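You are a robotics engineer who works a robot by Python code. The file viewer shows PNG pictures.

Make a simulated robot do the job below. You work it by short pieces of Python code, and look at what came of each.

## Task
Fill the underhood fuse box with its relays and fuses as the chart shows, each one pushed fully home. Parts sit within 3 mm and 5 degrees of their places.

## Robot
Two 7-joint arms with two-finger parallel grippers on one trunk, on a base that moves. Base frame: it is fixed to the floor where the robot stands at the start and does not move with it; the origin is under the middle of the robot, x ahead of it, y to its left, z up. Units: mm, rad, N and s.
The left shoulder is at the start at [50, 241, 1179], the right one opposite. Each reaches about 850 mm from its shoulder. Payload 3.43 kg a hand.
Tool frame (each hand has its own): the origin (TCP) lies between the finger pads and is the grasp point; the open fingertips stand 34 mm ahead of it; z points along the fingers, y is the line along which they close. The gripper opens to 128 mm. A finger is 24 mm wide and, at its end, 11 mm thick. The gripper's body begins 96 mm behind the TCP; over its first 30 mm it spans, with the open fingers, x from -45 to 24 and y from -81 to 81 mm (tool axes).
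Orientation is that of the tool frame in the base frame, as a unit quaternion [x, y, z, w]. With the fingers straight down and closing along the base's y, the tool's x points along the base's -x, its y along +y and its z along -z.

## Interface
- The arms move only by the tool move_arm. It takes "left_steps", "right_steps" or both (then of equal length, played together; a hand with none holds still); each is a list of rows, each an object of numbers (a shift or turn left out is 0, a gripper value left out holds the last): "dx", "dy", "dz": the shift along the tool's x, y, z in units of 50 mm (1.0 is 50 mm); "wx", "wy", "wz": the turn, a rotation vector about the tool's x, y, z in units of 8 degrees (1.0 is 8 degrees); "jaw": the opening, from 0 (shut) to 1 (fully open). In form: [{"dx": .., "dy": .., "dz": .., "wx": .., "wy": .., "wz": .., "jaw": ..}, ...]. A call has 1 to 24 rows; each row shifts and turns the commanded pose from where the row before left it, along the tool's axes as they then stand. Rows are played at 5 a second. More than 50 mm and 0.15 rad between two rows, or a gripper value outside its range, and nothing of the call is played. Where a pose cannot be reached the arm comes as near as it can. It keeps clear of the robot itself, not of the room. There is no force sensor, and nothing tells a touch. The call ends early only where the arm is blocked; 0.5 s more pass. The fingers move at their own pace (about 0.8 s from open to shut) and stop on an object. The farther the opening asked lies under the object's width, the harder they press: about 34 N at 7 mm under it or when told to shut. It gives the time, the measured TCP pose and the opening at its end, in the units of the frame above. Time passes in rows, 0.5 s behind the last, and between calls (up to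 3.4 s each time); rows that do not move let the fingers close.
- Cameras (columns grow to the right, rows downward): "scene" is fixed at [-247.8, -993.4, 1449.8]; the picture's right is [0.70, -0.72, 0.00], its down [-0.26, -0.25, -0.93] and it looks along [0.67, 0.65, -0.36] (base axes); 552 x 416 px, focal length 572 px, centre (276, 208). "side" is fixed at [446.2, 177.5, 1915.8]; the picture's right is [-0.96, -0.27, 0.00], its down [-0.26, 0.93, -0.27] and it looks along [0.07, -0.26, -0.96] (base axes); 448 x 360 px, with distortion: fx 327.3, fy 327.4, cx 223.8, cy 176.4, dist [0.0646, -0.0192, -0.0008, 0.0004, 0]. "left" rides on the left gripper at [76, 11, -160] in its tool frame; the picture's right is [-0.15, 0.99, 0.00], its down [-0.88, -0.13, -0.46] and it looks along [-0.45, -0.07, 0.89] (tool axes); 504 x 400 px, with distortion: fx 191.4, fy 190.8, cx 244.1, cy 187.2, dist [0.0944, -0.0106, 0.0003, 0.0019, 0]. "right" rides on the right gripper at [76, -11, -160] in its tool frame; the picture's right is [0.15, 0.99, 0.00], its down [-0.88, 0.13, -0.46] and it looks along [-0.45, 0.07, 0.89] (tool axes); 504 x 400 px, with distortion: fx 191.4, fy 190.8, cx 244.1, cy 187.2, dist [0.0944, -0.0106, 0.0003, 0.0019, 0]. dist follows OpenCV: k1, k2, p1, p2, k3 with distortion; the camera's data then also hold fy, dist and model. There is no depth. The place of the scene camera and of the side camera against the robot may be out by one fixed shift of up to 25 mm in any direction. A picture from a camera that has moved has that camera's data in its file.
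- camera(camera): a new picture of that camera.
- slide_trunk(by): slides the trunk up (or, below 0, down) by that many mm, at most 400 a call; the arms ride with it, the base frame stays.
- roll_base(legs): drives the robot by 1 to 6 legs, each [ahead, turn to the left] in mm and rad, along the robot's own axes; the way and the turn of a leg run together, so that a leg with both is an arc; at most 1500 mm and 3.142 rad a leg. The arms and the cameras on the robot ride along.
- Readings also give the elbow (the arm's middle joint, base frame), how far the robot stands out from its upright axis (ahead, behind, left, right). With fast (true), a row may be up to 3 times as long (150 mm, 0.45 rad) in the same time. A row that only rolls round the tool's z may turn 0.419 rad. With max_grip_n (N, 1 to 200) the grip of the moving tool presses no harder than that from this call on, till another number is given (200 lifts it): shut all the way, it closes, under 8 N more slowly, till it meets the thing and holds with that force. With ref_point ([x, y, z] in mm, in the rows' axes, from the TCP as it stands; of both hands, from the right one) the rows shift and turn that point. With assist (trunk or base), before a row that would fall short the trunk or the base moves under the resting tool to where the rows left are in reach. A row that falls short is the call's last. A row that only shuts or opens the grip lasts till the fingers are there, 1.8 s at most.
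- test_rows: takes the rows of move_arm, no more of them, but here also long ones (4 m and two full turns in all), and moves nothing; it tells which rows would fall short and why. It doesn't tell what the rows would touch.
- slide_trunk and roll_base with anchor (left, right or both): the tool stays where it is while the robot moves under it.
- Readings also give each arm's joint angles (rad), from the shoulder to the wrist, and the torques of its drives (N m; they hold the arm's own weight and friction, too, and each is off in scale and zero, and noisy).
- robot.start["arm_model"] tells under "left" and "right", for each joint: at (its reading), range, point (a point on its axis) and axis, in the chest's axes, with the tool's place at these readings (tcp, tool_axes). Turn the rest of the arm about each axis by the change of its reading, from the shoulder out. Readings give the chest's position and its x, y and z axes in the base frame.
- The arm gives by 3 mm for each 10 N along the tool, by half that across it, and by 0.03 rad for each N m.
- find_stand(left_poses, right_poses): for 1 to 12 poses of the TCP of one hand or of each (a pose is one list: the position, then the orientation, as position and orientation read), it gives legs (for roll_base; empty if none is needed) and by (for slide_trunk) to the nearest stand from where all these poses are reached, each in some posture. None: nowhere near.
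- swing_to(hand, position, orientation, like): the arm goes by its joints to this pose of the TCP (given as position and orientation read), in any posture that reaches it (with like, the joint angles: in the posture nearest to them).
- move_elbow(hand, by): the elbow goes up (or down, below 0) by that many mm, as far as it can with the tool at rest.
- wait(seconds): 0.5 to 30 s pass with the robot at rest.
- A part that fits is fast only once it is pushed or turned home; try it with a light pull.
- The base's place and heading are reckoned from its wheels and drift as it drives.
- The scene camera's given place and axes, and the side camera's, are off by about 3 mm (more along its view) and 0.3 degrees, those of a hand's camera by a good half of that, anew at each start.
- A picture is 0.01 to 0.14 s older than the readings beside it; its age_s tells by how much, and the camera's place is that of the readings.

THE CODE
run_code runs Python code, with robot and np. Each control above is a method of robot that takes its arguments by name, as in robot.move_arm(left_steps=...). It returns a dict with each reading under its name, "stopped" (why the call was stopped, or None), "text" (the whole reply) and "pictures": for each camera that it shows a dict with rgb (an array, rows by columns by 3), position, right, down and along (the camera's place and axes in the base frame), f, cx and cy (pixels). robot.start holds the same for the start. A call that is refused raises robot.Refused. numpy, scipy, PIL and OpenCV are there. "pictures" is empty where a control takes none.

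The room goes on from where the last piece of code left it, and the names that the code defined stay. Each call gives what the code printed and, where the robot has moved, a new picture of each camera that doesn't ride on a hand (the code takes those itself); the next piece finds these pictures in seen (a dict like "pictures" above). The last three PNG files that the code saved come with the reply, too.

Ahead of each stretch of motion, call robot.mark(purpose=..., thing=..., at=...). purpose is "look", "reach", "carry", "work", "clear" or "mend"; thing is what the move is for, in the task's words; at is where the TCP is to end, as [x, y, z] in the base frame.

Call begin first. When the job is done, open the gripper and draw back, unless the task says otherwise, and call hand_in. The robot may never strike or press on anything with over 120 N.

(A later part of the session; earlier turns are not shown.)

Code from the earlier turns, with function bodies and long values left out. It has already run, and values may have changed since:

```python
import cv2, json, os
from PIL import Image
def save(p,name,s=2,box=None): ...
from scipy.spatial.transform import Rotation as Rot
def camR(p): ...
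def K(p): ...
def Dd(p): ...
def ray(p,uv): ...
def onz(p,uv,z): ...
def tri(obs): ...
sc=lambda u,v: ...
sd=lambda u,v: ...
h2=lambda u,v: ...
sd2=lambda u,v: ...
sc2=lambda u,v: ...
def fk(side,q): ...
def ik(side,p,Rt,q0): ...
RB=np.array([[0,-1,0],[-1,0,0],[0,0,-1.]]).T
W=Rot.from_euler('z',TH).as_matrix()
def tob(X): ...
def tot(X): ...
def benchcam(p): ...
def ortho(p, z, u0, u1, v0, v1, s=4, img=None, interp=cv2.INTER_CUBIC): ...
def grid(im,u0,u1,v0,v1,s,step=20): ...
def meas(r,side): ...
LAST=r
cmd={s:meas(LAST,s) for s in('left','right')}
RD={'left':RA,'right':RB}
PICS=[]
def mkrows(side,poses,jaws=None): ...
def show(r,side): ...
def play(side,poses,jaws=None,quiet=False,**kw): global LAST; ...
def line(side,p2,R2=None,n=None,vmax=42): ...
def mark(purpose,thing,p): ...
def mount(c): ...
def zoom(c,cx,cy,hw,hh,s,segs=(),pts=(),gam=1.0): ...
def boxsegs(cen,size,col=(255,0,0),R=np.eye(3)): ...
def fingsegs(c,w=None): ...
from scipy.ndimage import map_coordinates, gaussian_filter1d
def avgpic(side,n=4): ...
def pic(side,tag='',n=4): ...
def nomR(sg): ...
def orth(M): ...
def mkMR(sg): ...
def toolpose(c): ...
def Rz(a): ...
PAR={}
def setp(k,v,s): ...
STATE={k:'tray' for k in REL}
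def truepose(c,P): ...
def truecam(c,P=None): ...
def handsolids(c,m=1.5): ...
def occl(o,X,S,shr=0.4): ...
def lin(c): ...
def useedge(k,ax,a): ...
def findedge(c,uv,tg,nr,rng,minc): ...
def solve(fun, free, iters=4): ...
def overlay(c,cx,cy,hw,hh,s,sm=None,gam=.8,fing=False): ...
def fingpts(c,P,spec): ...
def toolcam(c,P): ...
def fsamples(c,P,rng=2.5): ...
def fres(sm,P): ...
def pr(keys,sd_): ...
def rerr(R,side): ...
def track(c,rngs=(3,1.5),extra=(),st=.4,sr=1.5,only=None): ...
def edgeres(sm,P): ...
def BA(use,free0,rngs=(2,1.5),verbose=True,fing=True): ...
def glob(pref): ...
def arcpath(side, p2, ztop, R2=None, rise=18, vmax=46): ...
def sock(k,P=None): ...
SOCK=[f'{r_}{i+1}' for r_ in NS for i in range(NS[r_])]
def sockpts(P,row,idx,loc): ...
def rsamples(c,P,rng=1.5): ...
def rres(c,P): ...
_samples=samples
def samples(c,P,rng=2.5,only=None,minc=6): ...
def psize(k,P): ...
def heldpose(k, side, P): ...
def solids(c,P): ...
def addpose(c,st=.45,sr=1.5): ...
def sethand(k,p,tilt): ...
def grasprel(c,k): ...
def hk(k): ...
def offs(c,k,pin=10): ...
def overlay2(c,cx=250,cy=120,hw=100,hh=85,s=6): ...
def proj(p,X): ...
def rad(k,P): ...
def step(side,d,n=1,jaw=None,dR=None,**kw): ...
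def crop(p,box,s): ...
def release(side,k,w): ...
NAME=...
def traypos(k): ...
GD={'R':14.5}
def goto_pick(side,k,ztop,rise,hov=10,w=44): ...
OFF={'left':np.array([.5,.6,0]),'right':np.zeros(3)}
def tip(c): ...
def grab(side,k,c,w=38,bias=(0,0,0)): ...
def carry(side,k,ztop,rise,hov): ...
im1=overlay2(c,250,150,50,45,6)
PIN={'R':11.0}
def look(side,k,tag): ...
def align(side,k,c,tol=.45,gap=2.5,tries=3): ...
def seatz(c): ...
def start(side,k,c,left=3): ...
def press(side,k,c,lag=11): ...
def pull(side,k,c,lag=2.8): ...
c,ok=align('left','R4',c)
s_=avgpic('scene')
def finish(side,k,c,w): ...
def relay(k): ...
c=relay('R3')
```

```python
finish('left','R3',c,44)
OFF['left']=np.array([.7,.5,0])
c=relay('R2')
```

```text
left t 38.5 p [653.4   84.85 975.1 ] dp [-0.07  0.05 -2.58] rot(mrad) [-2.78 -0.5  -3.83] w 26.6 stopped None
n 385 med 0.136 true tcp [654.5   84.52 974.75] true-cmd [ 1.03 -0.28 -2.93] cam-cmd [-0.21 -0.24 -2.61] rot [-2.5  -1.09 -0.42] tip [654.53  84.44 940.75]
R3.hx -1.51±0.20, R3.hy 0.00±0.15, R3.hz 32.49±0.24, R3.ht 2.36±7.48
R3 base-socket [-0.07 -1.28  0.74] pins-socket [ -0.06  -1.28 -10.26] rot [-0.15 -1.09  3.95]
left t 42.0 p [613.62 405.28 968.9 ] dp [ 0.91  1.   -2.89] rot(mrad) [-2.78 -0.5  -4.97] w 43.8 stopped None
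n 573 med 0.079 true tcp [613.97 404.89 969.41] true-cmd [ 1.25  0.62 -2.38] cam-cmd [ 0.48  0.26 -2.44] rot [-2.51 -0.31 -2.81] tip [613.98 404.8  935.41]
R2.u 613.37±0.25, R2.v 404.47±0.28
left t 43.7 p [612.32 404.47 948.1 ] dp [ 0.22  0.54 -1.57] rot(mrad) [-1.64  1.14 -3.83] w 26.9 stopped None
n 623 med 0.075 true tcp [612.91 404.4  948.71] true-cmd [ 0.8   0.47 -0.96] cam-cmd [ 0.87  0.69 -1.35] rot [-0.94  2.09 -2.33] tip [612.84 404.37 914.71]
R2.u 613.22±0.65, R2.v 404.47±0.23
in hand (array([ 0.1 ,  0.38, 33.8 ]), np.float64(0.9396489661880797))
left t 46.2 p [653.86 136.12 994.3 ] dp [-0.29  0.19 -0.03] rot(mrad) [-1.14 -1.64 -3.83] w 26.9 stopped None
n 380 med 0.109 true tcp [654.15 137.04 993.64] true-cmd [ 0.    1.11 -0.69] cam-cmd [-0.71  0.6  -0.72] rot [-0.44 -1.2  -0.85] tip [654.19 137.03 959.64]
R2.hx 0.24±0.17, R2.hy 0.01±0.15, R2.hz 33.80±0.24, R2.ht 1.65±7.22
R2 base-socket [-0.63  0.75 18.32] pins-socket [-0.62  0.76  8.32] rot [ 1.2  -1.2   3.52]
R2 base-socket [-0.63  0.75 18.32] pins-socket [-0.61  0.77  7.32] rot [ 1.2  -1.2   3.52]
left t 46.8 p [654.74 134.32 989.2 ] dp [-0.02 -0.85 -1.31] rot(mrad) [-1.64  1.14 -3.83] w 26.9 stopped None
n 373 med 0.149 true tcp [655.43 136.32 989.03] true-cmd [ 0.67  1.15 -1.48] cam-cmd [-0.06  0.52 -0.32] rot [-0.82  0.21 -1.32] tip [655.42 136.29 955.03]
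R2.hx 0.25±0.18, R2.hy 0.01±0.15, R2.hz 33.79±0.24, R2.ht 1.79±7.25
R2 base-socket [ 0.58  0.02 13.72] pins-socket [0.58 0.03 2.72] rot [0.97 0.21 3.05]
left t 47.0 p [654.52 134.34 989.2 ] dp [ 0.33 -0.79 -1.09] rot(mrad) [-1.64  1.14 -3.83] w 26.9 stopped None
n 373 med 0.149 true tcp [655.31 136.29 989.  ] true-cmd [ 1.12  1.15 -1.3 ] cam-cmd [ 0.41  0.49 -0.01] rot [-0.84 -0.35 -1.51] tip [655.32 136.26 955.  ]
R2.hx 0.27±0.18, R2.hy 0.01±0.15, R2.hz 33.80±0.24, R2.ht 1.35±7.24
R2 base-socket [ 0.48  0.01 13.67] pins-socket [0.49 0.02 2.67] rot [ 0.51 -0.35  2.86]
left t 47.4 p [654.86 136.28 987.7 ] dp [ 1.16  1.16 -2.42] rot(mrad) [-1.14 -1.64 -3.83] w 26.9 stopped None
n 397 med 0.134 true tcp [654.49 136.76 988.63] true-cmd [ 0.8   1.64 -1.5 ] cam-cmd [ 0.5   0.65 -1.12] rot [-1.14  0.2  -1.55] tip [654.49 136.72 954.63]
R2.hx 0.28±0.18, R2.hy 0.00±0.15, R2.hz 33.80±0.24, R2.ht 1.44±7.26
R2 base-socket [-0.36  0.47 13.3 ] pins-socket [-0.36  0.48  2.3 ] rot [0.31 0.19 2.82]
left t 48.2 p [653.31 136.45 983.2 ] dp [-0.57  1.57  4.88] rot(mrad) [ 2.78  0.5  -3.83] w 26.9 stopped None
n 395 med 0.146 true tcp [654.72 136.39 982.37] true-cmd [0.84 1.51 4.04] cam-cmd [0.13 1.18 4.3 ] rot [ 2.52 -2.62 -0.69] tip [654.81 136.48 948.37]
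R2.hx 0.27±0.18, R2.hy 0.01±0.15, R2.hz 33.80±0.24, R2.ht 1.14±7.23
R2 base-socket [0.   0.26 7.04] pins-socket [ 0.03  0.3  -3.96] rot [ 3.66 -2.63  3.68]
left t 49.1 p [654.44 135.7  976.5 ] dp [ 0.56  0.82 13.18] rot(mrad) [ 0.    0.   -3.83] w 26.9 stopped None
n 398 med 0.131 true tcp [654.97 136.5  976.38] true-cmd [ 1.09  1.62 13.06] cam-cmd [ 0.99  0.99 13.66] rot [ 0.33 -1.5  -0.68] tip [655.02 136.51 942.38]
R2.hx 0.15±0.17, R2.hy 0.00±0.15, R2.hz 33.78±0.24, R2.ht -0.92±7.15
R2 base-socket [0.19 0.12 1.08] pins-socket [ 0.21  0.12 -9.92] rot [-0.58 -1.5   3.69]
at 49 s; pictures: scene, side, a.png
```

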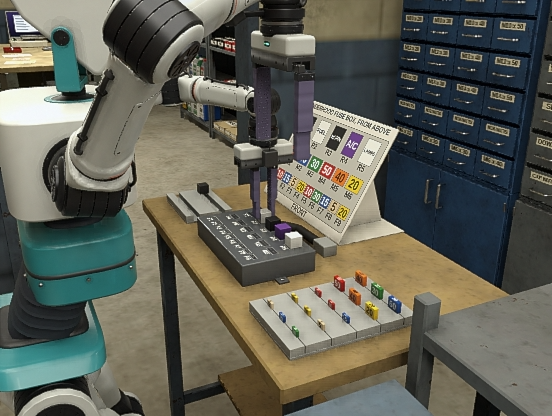

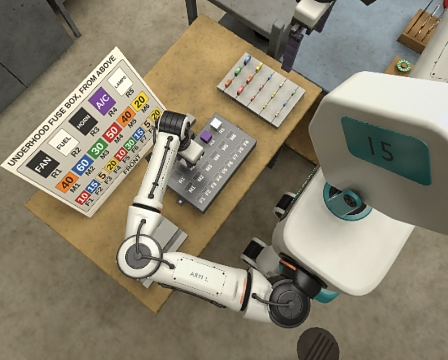

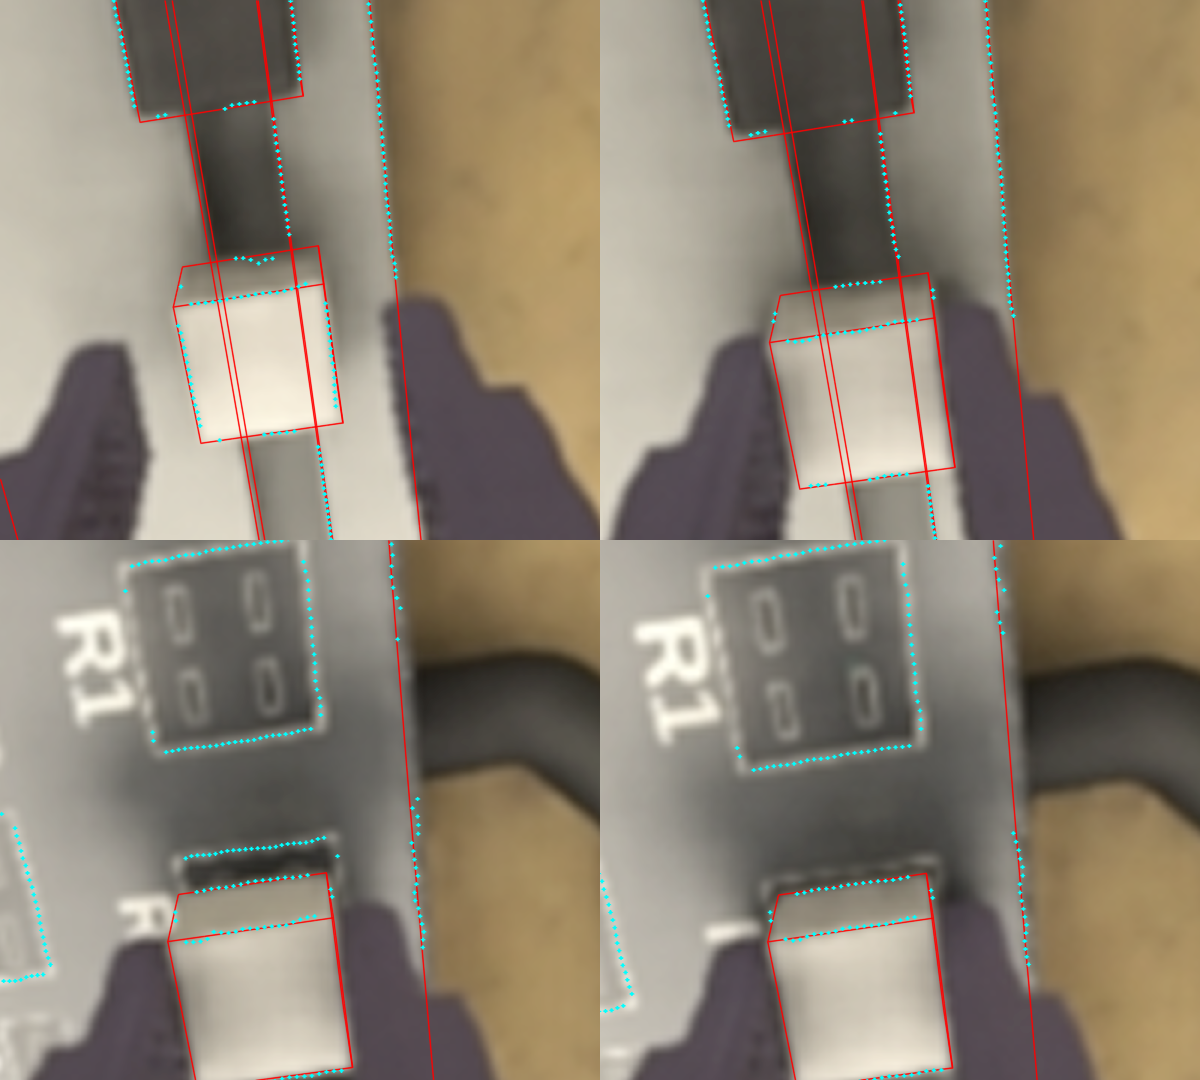

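```python
finish('left','R2',c,44)
_align=align
def align(side,k,c,tol=.6,gap=2.5,tries=3): return _align(side,k,c,tol,gap,tries)
OFF['left']=np.array([.7,.9,0])
c=relay('R1')
```

```text
left t 49.9 p [654.7  135.58 976.5 ] dp [ 0.82  0.7  -2.68] rot(mrad) [ 1.14  1.64 -2.19] w 26.9 stopped None
n 398 med 0.126 true tcp [655.18 136.54 976.66] true-cmd [ 1.3   1.66 -2.52] cam-cmd [ 1.83  1.23 -1.77] rot [ 0.03  1.2  -0.24] tip [655.14 136.54 942.66]
R2.hx 0.15±0.17, R2.hy 0.00±0.15, R2.hz 33.78±0.24, R2.ht -0.87±7.15
R2 base-socket [0.28 0.16 1.35] pins-socket [ 0.27  0.15 -9.65] rot [-0.84  1.2   4.13]
left t 53.3 p [611.9  463.85 971.8 ] dp [-1.29  0.62  0.01] rot(mrad) [-0.5   2.78 -2.19] w 43.7 stopped None
n 226 med 0.067 true tcp [612.89 464.13 971.87] true-cmd [-0.31  0.9   0.08] cam-cmd [0.23 1.14 0.11] rot [-0.72  2.82 -2.54] tip [612.79 464.11 937.87]
R1.u 613.53±0.26, R1.v 463.63±0.48
left t 54.9 p [614.3  463.99 947.2 ] dp [ 0.38  1.24 -0.01] rot(mrad) [-0.5   2.78 -2.19] w 26.6 stopped None
n 290 med 0.067 true tcp [614.61 464.15 947.07] true-cmd [ 0.68  1.4  -0.14] cam-cmd [ 0.2   1.59 -0.71] rot [ 0.83  2.99 -3.06] tip [614.51 464.18 913.07]
R1.u 613.00±3.00, R1.v 464.03±0.26
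in hand (array([-0.16, -1.51, 32.17]), np.float64(-0.8352962345239356))
left t 57.4 p [654.6  189.21 990.5 ] dp [ 0.22  1.1  -2.2 ] rot(mrad) [ 1.14  1.64 -2.19] w 26.6 stopped None
n 646 med 0.181 true tcp [655.15 189.   990.39] true-cmd [ 0.78  0.89 -2.31] cam-cmd [ 1.19  1.17 -1.07] rot [1.82 2.73 2.05] tip [655.06 189.06 956.39]
R1.hx -0.05±0.18, R1.hy -0.01±0.15, R1.hz 32.21±0.24, R1.ht 1.59±7.34
R1 base-socket [-0.05  0.2  16.66] pins-socket [-0.08  0.24  6.66] rot [3.42 2.72 6.41]
R1 base-socket [-0.05  0.2  16.66] pins-socket [-0.08  0.24  5.66] rot [3.42 2.72 6.41]
left t 57.8 p [654.25 187.27 988.8 ] dp [-0.2  -0.6  -1.74] rot(mrad) [ 1.14  1.64 -2.19] w 26.6 stopped None
n 652 med 0.177 true tcp [655.19 188.18 988.88] true-cmd [ 0.73  0.31 -1.66] cam-cmd [ 1.88 -0.32 -0.32] rot [2.94 3.28 1.67] tip [655.08 188.28 954.88]
R1.hx -0.02±0.18, R1.hy -0.01±0.15, R1.hz 32.22±0.24, R1.ht 1.77±7.34
R1 base-socket [-0.04 -0.54 15.14] pins-socket [-0.08 -0.48  4.14] rot [4.71 3.27 6.03]
left t 58.7 p [654.42 187.97 981.1 ] dp [-0.08 -0.14  4.36] rot(mrad) [ 0.    0.   -2.19] w 26.6 stopped None
n 616 med 0.194 true tcp [655.08 188.07 980.24] true-cmd [ 0.58 -0.04  3.5 ] cam-cmd [ 0.6  -0.26  4.34] rot [1.39 0.55 0.81] tip [655.06 188.12 946.24]
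R1.hx -0.04±0.20, R1.hy 0.00±0.15, R1.hz 32.23±0.24, R1.ht -0.30±7.55
R1 base-socket [-0.02 -0.76  6.49] pins-socket [-0.03 -0.75 -4.51] rot [1.09 0.55 5.18]
left t 59.6 p [654.68 188.71 974.7 ] dp [ 0.18  0.6  12.95] rot(mrad) [ 2.14 -3.92 -2.19] w 26.6 stopped None
n 623 med 0.165 true tcp [654.71 188.06 974.13] true-cmd [ 0.21 -0.05 12.38] cam-cmd [ 0.42 -0.07 13.22] rot [ 2.21 -3.44  1.01] tip [654.82 188.13 940.13]
R1.hx 0.01±0.20, R1.hy 0.01±0.15, R1.hz 32.22±0.24, R1.ht 1.19±7.49
R1 base-socket [-0.2  -0.67  0.38] pins-socket [ -0.16  -0.63 -10.62] rot [ 3.39 -3.45  5.38]
at 60 s; pictures: scene, side, a.png
```

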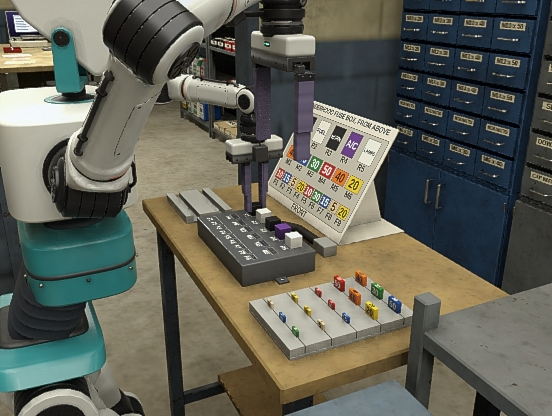

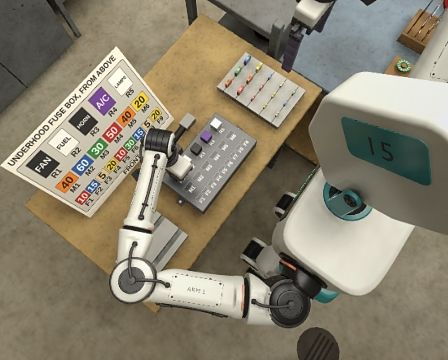

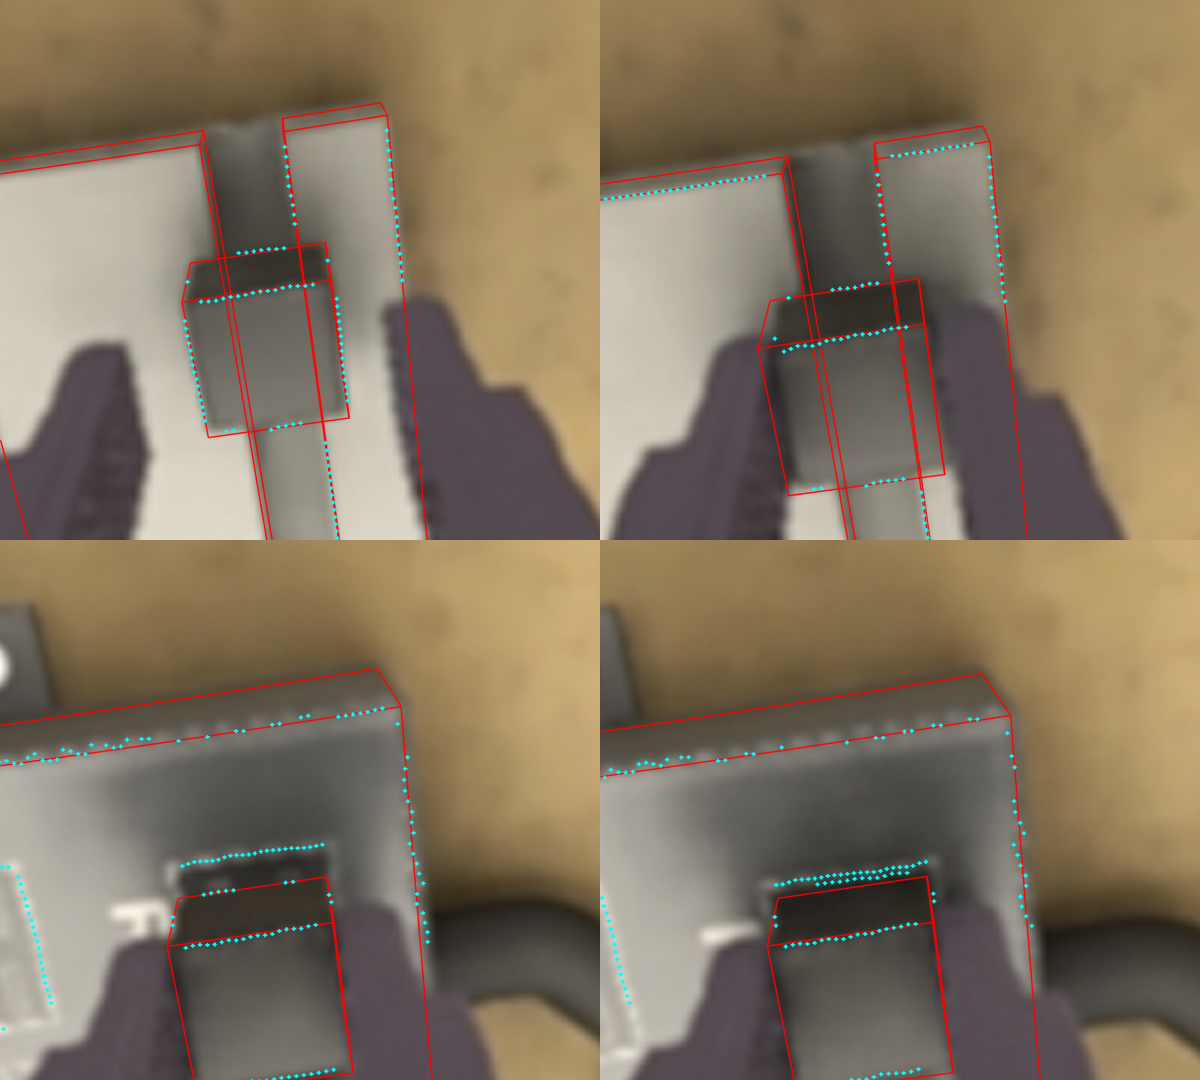

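```python
finish('left','R1',c,44)
mark('clear','fuse box',[540,450,1060])
poses=arcpath('left',[540,450,1060],1062,rise=25); play('left',poses)
ch=tot(LAST['chest position']); print('chest',ch)
tg=np.array([716,-181,1040.]); RR=Rz(-.003)@RB
q1,e=ik('right',tg-ch,RR,np.array([1.95,0.8,-1.9,1.5,1.8,-1.5,-0.8])); print(q1,e)
q0=np.array(LAST['right_joint angles'])
for s in np.linspace(0,1,6):
    a,b,pts=fk('right',q0+(q1-q0)*s); print(round(s,1),a+ch,b[:,2],pts[3]+ch)
```

```text
left t 60.3 p [654.87 188.78 974.7 ] dp [ 0.37  0.67 -2.23] rot(mrad) [-1.14 -1.64 -4.97] w 26.5 stopped None
n 625 med 0.175 true tcp [654.84 188.23 974.62] true-cmd [ 0.34  0.12 -2.31] cam-cmd [ 0.98  0.02 -0.98] rot [-0.48  0.47  0.58] tip [654.83 188.22 940.62]
R1.hx 0.01±0.20, R1.hy 0.02±0.15, R1.hz 32.23±0.24, R1.ht 1.15±7.49
R1 base-socket [-0.24 -0.61  0.87] pins-socket [ -0.24  -0.6  -10.13] rot [0.67 0.47 4.95]
left t 63.5 p [ 538.14  450.18 1059.9 ] dp [-1.86  0.18 -0.1 ] rot(mrad) [-3.92 -2.14 -4.97] w 43.9 stopped None
chest [ 183.31   60.48 1180.1 ]
[ 1.95  0.67 -1.86  1.4   1.87 -1.57 -0.88] 0.0005534564730584397
0.0 [ 528.65 -213.15 1241.16] [ 0.  0. -1.] [ 293.37 -386.43 1404.9 ]
0.2 [ 530.42 -351.36 1219.74] [ 0.17  0.26 -0.95] [ 219.72 -456.26 1322.7 ]
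0.4 [ 554.98 -387.69 1128.16] [ 0.2   0.5  -0.84] [ 229.22 -489.08 1216.58]
0.6 [ 616.42 -314.82 1050.03] [ 0.06  0.61 -0.79] [ 312.62 -479.86 1154.32]
0.8 [ 669.3  -213.02 1021.08] [-0.08  0.45 -0.89] [ 415.07 -432.5  1175.65]
1.0 [ 716. -181. 1040.] [ 0. -0. -1.] [ 472.57 -357.44 1269.47]
at 63 s; pictures: scene, side
```

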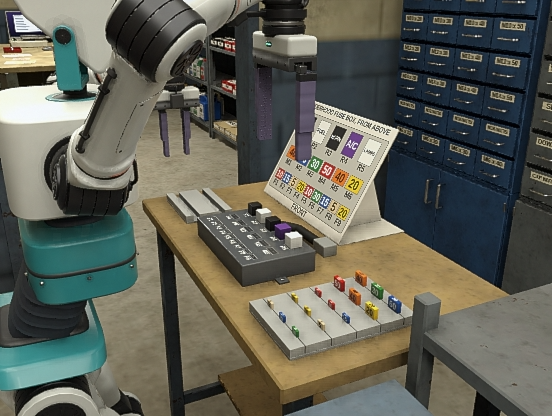

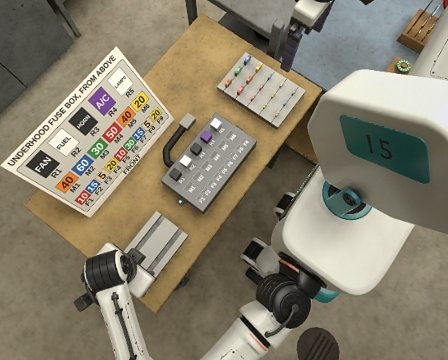

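```python
tg=np.array([716,-181,1060.])
q1,e=ik('right',tg-ch,RR,np.array([1.95,0.8,-1.9,1.5,1.8,-1.5,-0.8]))
mark('reach','orange 40 fuse for M1',[716,-181,946])
r=robot.swing_to(hand='right',position=tob(tg).tolist(),orientation=Rot.from_matrix(W@RR).as_quat().tolist(),like=q1.tolist()); LAST=r
cmd['right']=(tg,RR); show(r,'right'); print(r['text'])
c=pic('right','over fuse tray'); save(c,'a.png',2.5)
q=truecam(c); B=(480,760,-340,-130)
Image.fromarray(grid(ortho(q,902,*B,s=4),*B,4)).save('b.png')
```

```text
right t 68.6 p [ 715.74 -180.35 1060.4 ] dp [-0.26  0.65  0.4 ] rot(mrad) [-3.79  5.07 -1.05] w 127.8 stopped None
clock: 68.6
left_position: [661.6, 234.2, 1060.2]
left_orientation: [0.822, 0.569, 0.0, 0.001]
left_gripper_width: 43.9
left_joint angles: [1.904, 1.412, -1.525, 2.012, 1.787, -1.885, -0.937]
left_joint torques: [6.63, -4.3, 4.56, -0.06, -0.01, -0.06, 0.18]
left_elbow: [490.6, 462.2, 1197.8]
right_position: [608.0, -418.5, 1060.4]
right_orientation: [-0.57, 0.821, 0.001, -0.003]
right_gripper_width: 127.8
right_joint angles: [2.018, 0.637, -1.902, 1.367, 1.929, -1.595, -0.901]
right_joint torques: [13.75, -1.06, 5.68, -2.14, -0.12, 0.03, 0.05]
right_elbow: [318.4, -494.2, 1283.2]
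trunk travel left (down, up): [-350.0, 51.0]
robot x, y, heading: [196.7, -8.2, -0.355]
stands out: [615.0, 280.0, 606.0, 481.0]
chest position: [192.9, -8.0, 1176.8]
chest axes: [[0.9365, -0.3506, 0.0], [0.3506, 0.9365, -0.0002], [0.0001, 0.0002, 1.0]]
at 69 s; pictures: scene, side, a.png, b.png
```

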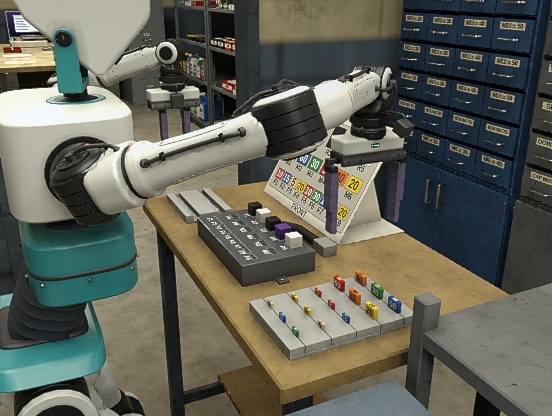

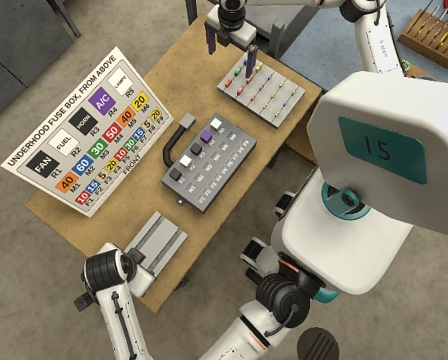

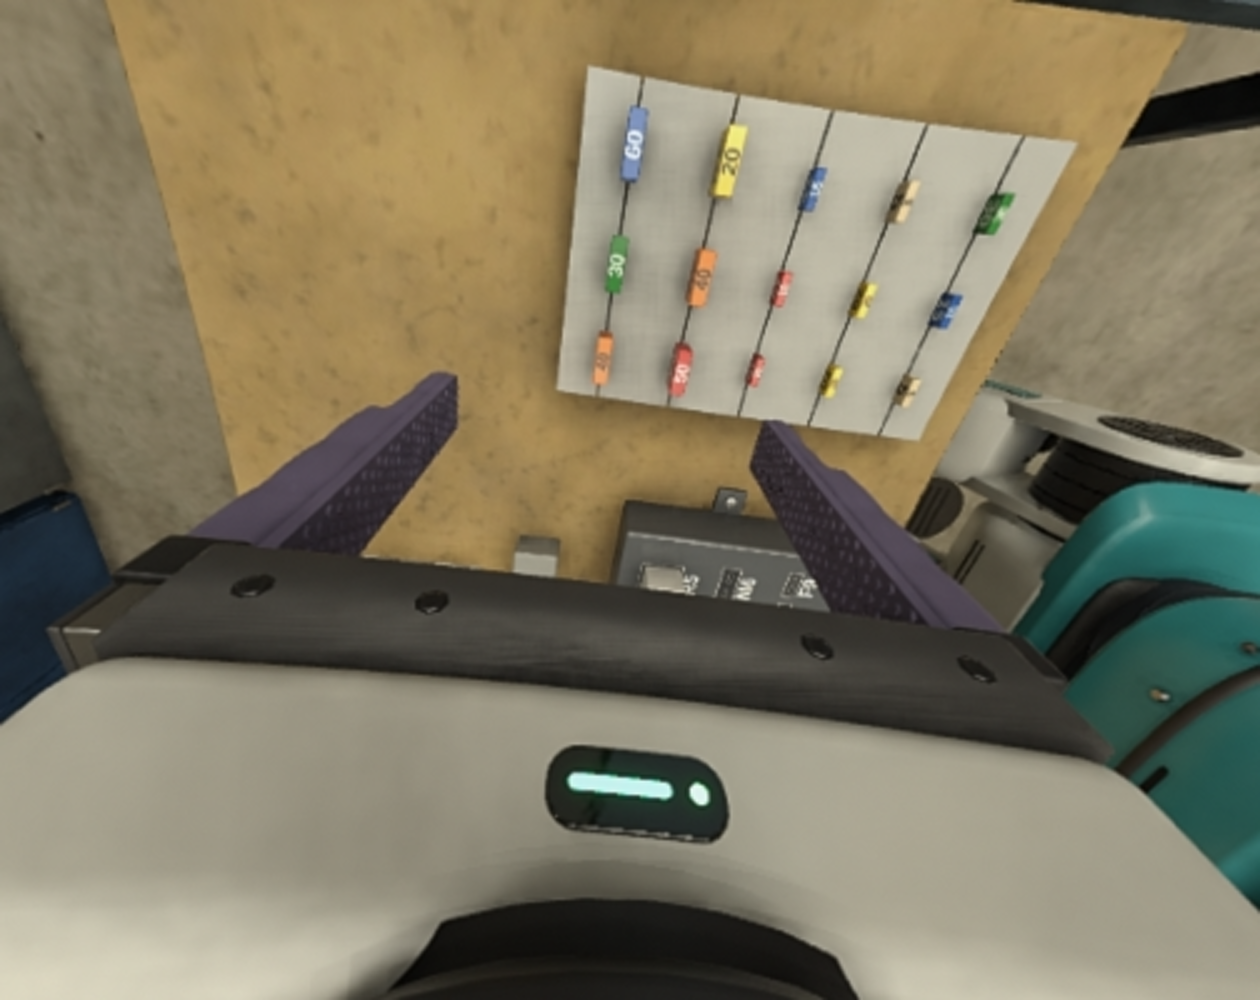

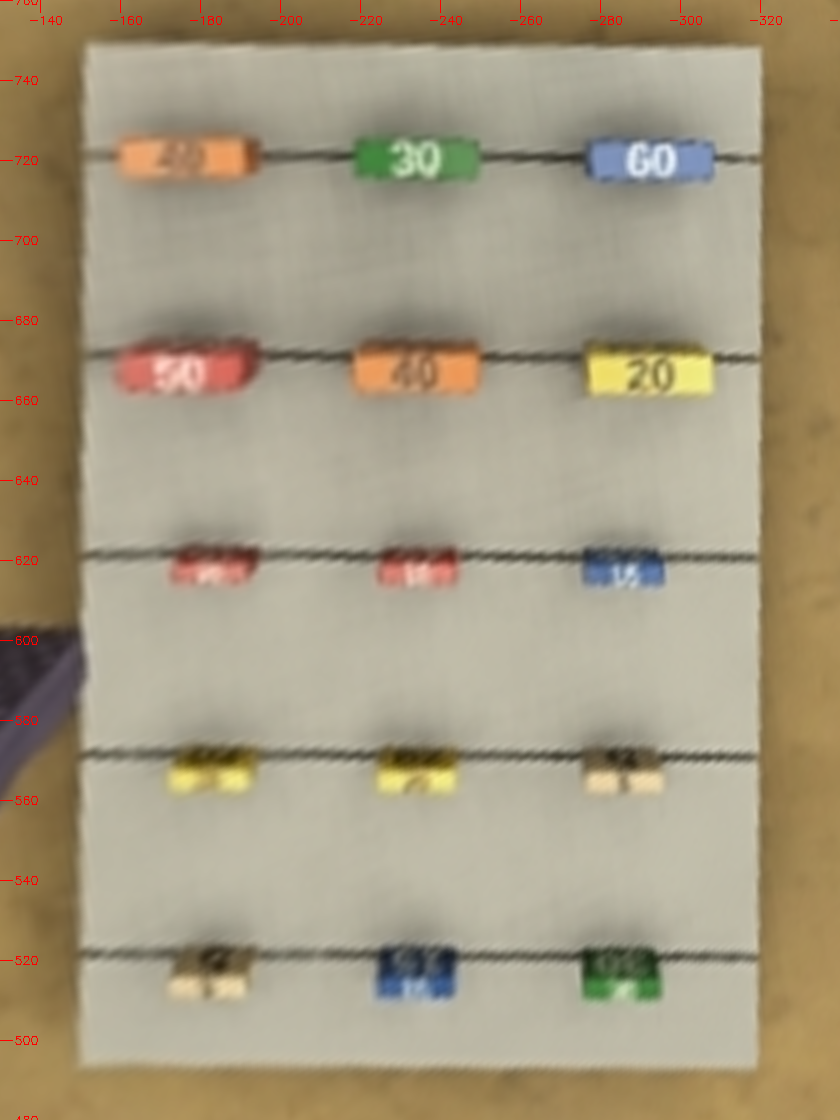

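```python
FUS={'M1':(721,-180),'M2':(720.5,-290),'M3':(720.7,-235),'M4':(671,-180),'M5':(671,-235),'M6':(670.5,-290),
'F1':(621.3,-185),'F2':(621,-285),'F3':(571,-285),'F4':(571.3,-185),'F5':(621,-235),'F6':(521,-285),'F7':(521,-235),'F8':(521.3,-185),'F9':(571,-235)}
for k,n in dict(M1='orange 40',M2='blue 60',M3='green 30',M4='red 50',M5='orange 40',M6='yellow 20',F1='red 10',F2='blue 15',F3='tan 5',F4='yellow 20',F5='red 10',F6='green 30',F7='blue 15',F8='tan 5',F9='yellow 20').items(): NAME[k]=f'{n} fuse for {k}'
for k,(u,v) in FUS.items():
    setp(k+'.u',u,2); setp(k+'.v',v,2); STATE[k]='tray'
    for p in PICS: p['state'][k]='tray'
for k,v,s in [('ft.u',621,3),('ft.v',-235,3),('ft.a',-4,20),('ft.z',902,3),('ft.su',255,3),('ft.sv',169.5,3),('ft.p',50,.5),('ft.du',0,.5),('ft.gz',0,.3),
  ('M.t',8.9,.5),('M.l',29.2,.7),('M.h',21.5,2),('M.r',.7,.5),('F.t',5.1,.5),('F.l',19.1,.7),('F.h',12.5,2),('F.r',.5,.5)]: setp(k,v,s)
_solids2=solids
def solids(c,P):
    S=_solids2(c,P)
    if c['side']=='left' and c['id']>0: return S
    if c['id']>1:
        for k in('rt0','rt1','rt2'): S.pop(k)
    R=Rz(P['ft.a']/1000)
    S['ft']=(np.array([P['ft.u'],P['ft.v'],P['ft.z']-12]),R,np.array([P['ft.su'],P['ft.sv'],24]))
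    for k in FUS:
        if c['state'][k]=='tray':
            sz=psize(k,P); S[k]=(np.array([P[k+'.u'],P[k+'.v'],P['ft.z']+sz[2]/2]),R,sz)
    return S
def findridge(c,uv,tg,nr,rng,sign,thr):
    im=lin(c).mean(2)*sign; ss=np.arange(-rng-3,rng+3.01,.25); prof=0
    for dt in(-1,-.5,0,.5,1):
        pp=uv[:,None]+nr[:,None]*ss[None,:,None]+tg[:,None]*dt
        prof=prof+cv2.remap(im,pp[...,0].astype(np.float32),pp[...,1].astype(np.float32),cv2.INTER_CUBIC)/5
    g=-gaussian_filter1d(prof,2.5,axis=1,order=2)*16
    gi=g[:,12:-12]; j=gi.argmax(1); ok=(j>0)&(j<gi.shape[1]-1); j=j+12; I=np.arange(len(j))
    a,b,d=g[I,j-1],g[I,j],g[I,j+1]; off=ss[j]+.25*.5*(a-d)/np.minimum(a-2*b+d,-1e-6)
    return off,ok&(b>thr)
def gpts(P,iv): return np.c_[P['ft.du']+iv[:,0]*P['ft.p'],iv[:,1],np.zeros(len(iv))]@Rz(P['ft.a']/1000).T+[P['ft.u'],P['ft.v'],P['ft.z']+P['ft.gz']]
def gsamples(c,P,rng):
    if c['side']!='right' or c['id']<2: return None
    q=truecam(c,P); iv=np.array([(i,v) for i in range(-2,3) for v in np.arange(-81,81.1,2)]); X=gpts(P,iv); uv=proj(q,X)
    tg=proj(q,X+[0,.1,0])-uv; tg/=np.linalg.norm(tg,axis=1,keepdims=True)+1e-12; nr=np.c_[-tg[:,1],tg[:,0]]
    S={k:(a,b,s+6) for k,(a,b,s) in solids(c,P).items() if k in SOCK}
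    ok=((X-q['position'])@q['along']>60)&(uv[:,0]>6)&(uv[:,0]<497)&(uv[:,1]>6)&(uv[:,1]<300)&~occl(q['position'],X,S,0)&~occl(q['position'],X,handsolids(q,3),0)
    if ok.sum()<5: return None
    iv,uv,tg,nr=iv[ok],uv[ok],tg[ok],nr[ok]; off,ok=findridge(c,uv,tg,nr,rng,-1,8)
    return dict(iv=iv[ok],uv=(uv+nr*off[:,None])[ok],nr=nr[ok])
def gres(c,P):
    s=c.get('gs')
    if not s: return np.zeros(0)
    return ((proj(truecam(c,P),gpts(P,s['iv']))-s['uv'])*s['nr']).sum(1)
EXTRA=[rres,gres]
def samples(c,P,rng=2.5,only=None,minc=6):
    c['rs']=rsamples(c,P,min(rng,2)); c['gs']=gsamples(c,P,rng)
    if c['id']>1 and only is None: only=lambda k:k!='box'
    sm=_samples(c,P,rng,only,minc)
    return sm
_edgeres=edgeres
def edgeres(sm,P): return np.zeros(0) if (sm is None or len(sm['k'])==0) else _edgeres(sm,P)
cR0=PICS[-1]
FG=glob(['right','ft.','M','F'])
BA([PICS[0],PICS[1],cR0],FG,rngs=(3,2,1.5))
def overlay2(c,cx=250,cy=120,hw=100,hh=85,s=6):
    return overlay(c,cx,cy,hw,hh,s,dict(uv=np.vstack([c[x]['uv'] for x in('sm','rs','gs') if c.get(x)])))
Image.fromarray(overlay2(cR0,325,100,115,85,5)).save('a.png')
Image.fromarray(overlay(cR0,245,170,95,50,6,cR0['fs'],fing=True)).save('b.png')
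print(truecam(cR0)['tcp'],rerr(truecam(cR0)['R'],'right'))
```

```text
right.tx 0.31±0.48, right.rx 1.86±1.34, right.ty 0.68±0.31, right.ry -1.30±1.55, right.tz -0.81±0.64, right.rz -0.38±1.20, right.bias 0.14±0.14, right.fd 0.86±0.27, right.fd2 1.11±0.27, right.fo 10.04±0.47, right.ft 33.55±0.48, M1.u 720.52±0.52, M1.v -180.17±1.94, M2.u 720.62±0.46, M2.v -290.52±0.80, M3.u 720.47±0.50, M3.v -235.79±1.17, M4.u 670.56±0.47, M4.v -180.39±1.29, M5.u 670.22±0.42, M5.v -235.25±1.93, M6.u 669.91±0.34, M6.v -290.49±0.95, F1.u 620.56±0.49, F1.v -185.00±2.00, F2.u 619.97±0.39, F2.v -285.06±1.97, F3.u 570.12±0.38, F3.v -285.02±1.99, F4.u 570.72±0.46, F4.v -185.00±2.00, F5.u 620.18±0.41, F5.v -235.00±2.00, F6.u 520.00±0.41, F6.v -284.90±1.03, F7.u 520.34±0.41, F7.v -235.05±1.99, F8.u 520.80±0.46, F8.v -185.00±1.99, F9.u 570.36±0.44, F9.v -235.02±1.99, ft.u 620.18±0.26, ft.v -235.40±0.35, ft.a -4.86±1.47, ft.z 902.58±0.51, ft.su 256.06±0.40, ft.sv 170.01±0.30, ft.p 50.04±0.13, ft.du 0.05±0.18, ft.gz -0.00±0.29, M.t 8.89±0.31, M.l 29.14±0.66, M.h 20.74±0.76, M.r 0.63±0.46, F.t 4.92±0.28, F.l 19.08±0.69, F.h 12.74±0.54, F.r 0.58±0.44
0 start 1263 0.144 [ 0.16 -0.92  0.84 -0.3  -1.4  -0.07]
1 start 619 0.14 [ 0.22  0.94  0.07 -1.16 -0.5   1.22]
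42 over fuse tray 816 0.089 [-0.48  0.17 -0.06 -0.68  1.16 -0.17]
[ 716.02 -181.09 1060.92] [-3.83  3.18 -1.55]
at 69 s; pictures: a.png, b.png
```

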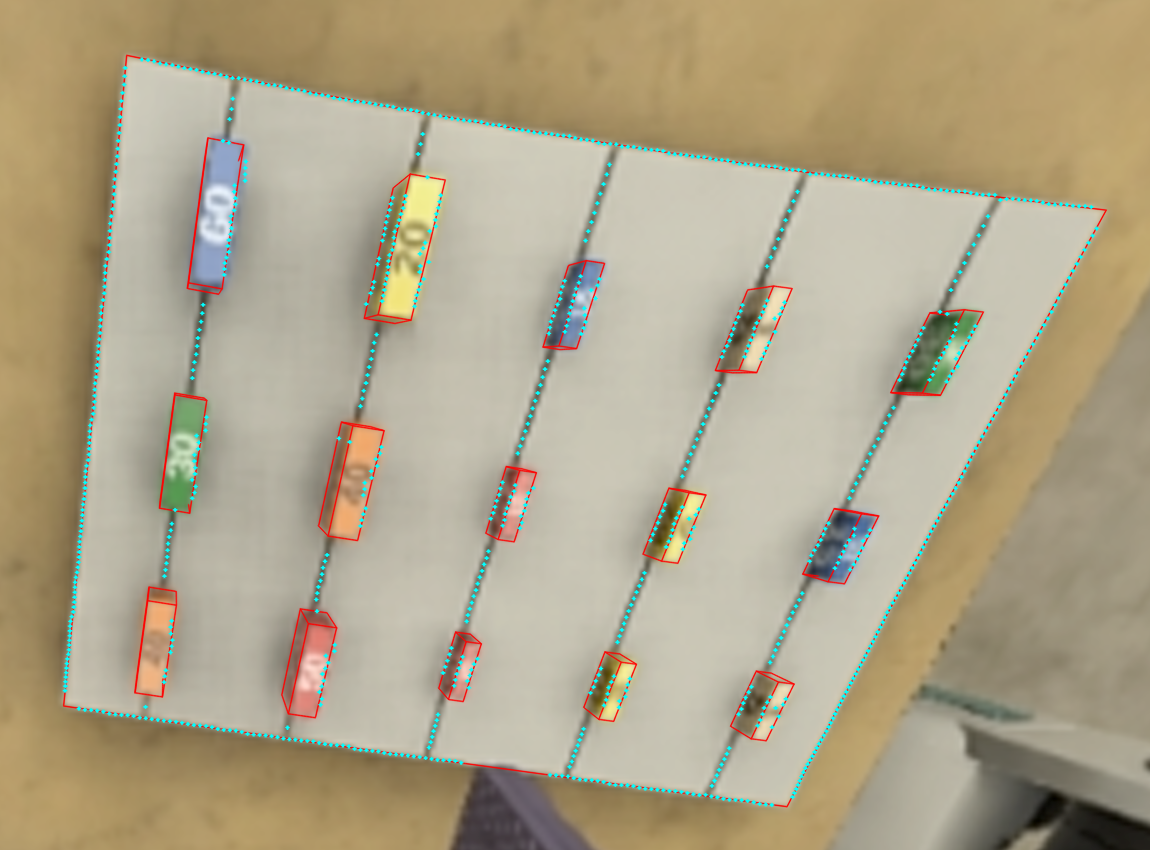

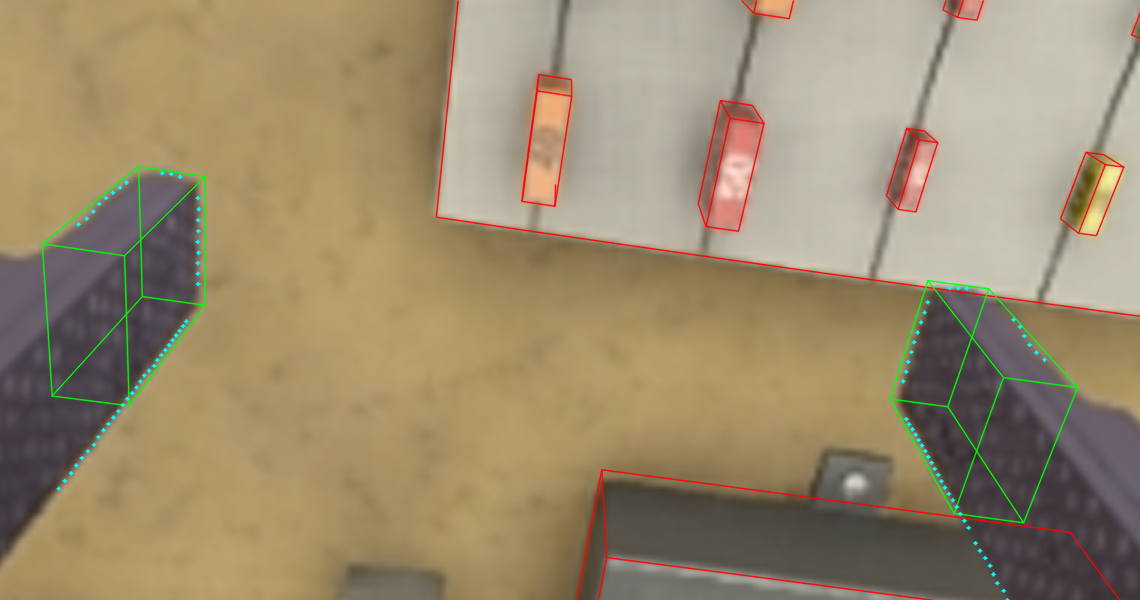

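```python
def endsamples(c,P,rng):
    q=truecam(c,P); S=solids(c,P); o=q['position']; HS=handsolids(q,0); HS={k:(a,b,s-[0,2,0]) for k,(a,b,s) in HS.items()}; out=[]
    for k,(cen,R,sz) in S.items():
        if k not in FUS: continue
        lo=R.T@(o-cen); oth={kk:v for kk,v in S.items() if kk!=k and kk in SOCK}
        for sg in(-1,1):
            vis=sg*lo[1]>sz[1]/2
            a,b=proj(q,[cen+R@(np.array([0,sg,z])*sz/2) for z in(1,-1)]); sep=np.linalg.norm(a-b)
            if vis and sep<2.8: continue
            for z in((1,-1) if vis else (1,)):
                for t in((-.45,-.15,.15,.45) if k[0]=='M' else (-.2,0,.2)):
                    loc=np.array([t,sg,z]); X=(cen+R@(loc*sz/2))[None]
                    if (X[0]-o)@q['along']<60 or occl(o,X,oth,-1)[0] or occl(o,X,HS,0)[0]: continue
                    uv=proj(q,X)[0]
                    if not(6<uv[0]<497 and 6<uv[1]<300): continue
                    tg=proj(q,X+R[:,0]*.1)[0]-uv; out.append((k,loc,uv,tg/np.linalg.norm(tg)))
    if not out: return None
    uv=np.array([x[2] for x in out]); tg=np.array([x[3] for x in out]); nr=np.c_[-tg[:,1],tg[:,0]]
    off,con,bi,ok=findedge(c,uv,tg*.6,nr,min(rng,1.75),5)
    return dict(c=c,k=np.array([x[0] for x in out])[ok],loc=np.array([x[1] for x in out])[ok],uv=(uv+nr*off[:,None])[ok],nr=nr[ok],con=con[ok],bi=bi[ok])
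def samples(c,P,rng=2.5,only=None,minc=6):
    c['rs']=rsamples(c,P,min(rng,2)); c['gs']=gsamples(c,P,rng)
    if c['id']>1 and only is None: only=lambda k:k!='box'
    sm=_samples(c,P,rng,only,minc); es=endsamples(c,P,rng) if c['side']=='right' and c['id']>1 else None
    if sm is None: sm=es
    elif es: sm={k:(c if k=='c' else np.concatenate([sm[k],es[k]])) for k in es}
    if sm is None: sm=dict(c=c,k=np.array([]),uv=np.zeros((0,2)))
    return sm
BA([PICS[0],PICS[1],cR0],FG,rngs=(1.5,1.5))
GD['M']=14; GD['F']=9.5
poses=line('right',traypos('M1')+[0,0,34+10],RR,n=5); play('right',poses,[26]*5)
c=pic('right','hover pick M1'); q=track(c)
Image.fromarray(overlay2(c,270,130,100,85,6)).save('a.png')
Image.fromarray(overlay(c,245,160,40,40,12,None,fing=True)).save('b.png')
```

```text
right.tx 0.29±0.48, right.rx 1.77±1.33, right.ty 0.66±0.31, right.ry -1.33±1.55, right.tz -0.74±0.62, right.rz -0.42±1.20, right.bias 0.10±0.14, right.fd 0.86±0.27, right.fd2 1.10±0.26, right.fo 10.00±0.46, right.ft 33.54±0.48, M1.u 720.49±0.50, M1.v -180.72±0.85, M2.u 720.60±0.45, M2.v -290.62±0.62, M3.u 720.45±0.50, M3.v -235.73±0.73, M4.u 670.56±0.47, M4.v -180.34±0.58, M5.u 670.21±0.45, M5.v -235.88±0.69, M6.u 669.89±0.34, M6.v -290.61±0.49, F1.u 620.54±0.49, F1.v -185.33±0.69, F2.u 620.00±0.39, F2.v -285.40±0.55, F3.u 570.13±0.38, F3.v -285.07±0.61, F4.u 570.71±0.47, F4.v -185.10±0.68, F5.u 620.17±0.42, F5.v -234.83±0.62, F6.u 519.99±0.42, F6.v -284.73±0.54, F7.u 520.33±0.41, F7.v -235.04±0.55, F8.u 520.79±0.46, F8.v -184.78±0.68, F9.u 570.40±0.44, F9.v -235.21±0.65, ft.u 620.18±0.26, ft.v -235.32±0.31, ft.a -4.82±1.46, ft.z 902.64±0.50, ft.su 256.02±0.39, ft.sv 169.99±0.29, ft.p 50.03±0.12, ft.du 0.05±0.18, ft.gz -0.00±0.29, M.t 8.90±0.31, M.l 29.02±0.45, M.h 20.69±0.75, M.r 0.65±0.45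, F.t 4.90±0.28, F.l 19.03±0.33, F.h 12.65±0.53, F.r 0.56±0.42
0 start 1261 0.142 [ 0.17 -0.92  0.83 -0.28 -1.4  -0.06]
1 start 619 0.14 [ 0.22  0.96  0.06 -1.15 -0.48  1.23]
42 over fuse tray 926 0.096 [-0.49  0.2  -0.04 -0.64  1.19 -0.18]
right t 70.1 p [ 721.55 -181.07  967.4 ] dp [ 1.06 -0.36  0.07] rot(mrad) [-2.14  3.92 -2.19] w 25.6 stopped None
n 1353 med 0.137 true tcp [ 722.05 -182.17  967.54] true-cmd [ 1.56 -1.45  0.21] cam-cmd [ 0.88 -0.91 -0.73] rot [-2.45  4.2  -2.66] tip [ 721.9  -182.25  933.54]
at 70 s; pictures: scene, side, a.png, b.png
```

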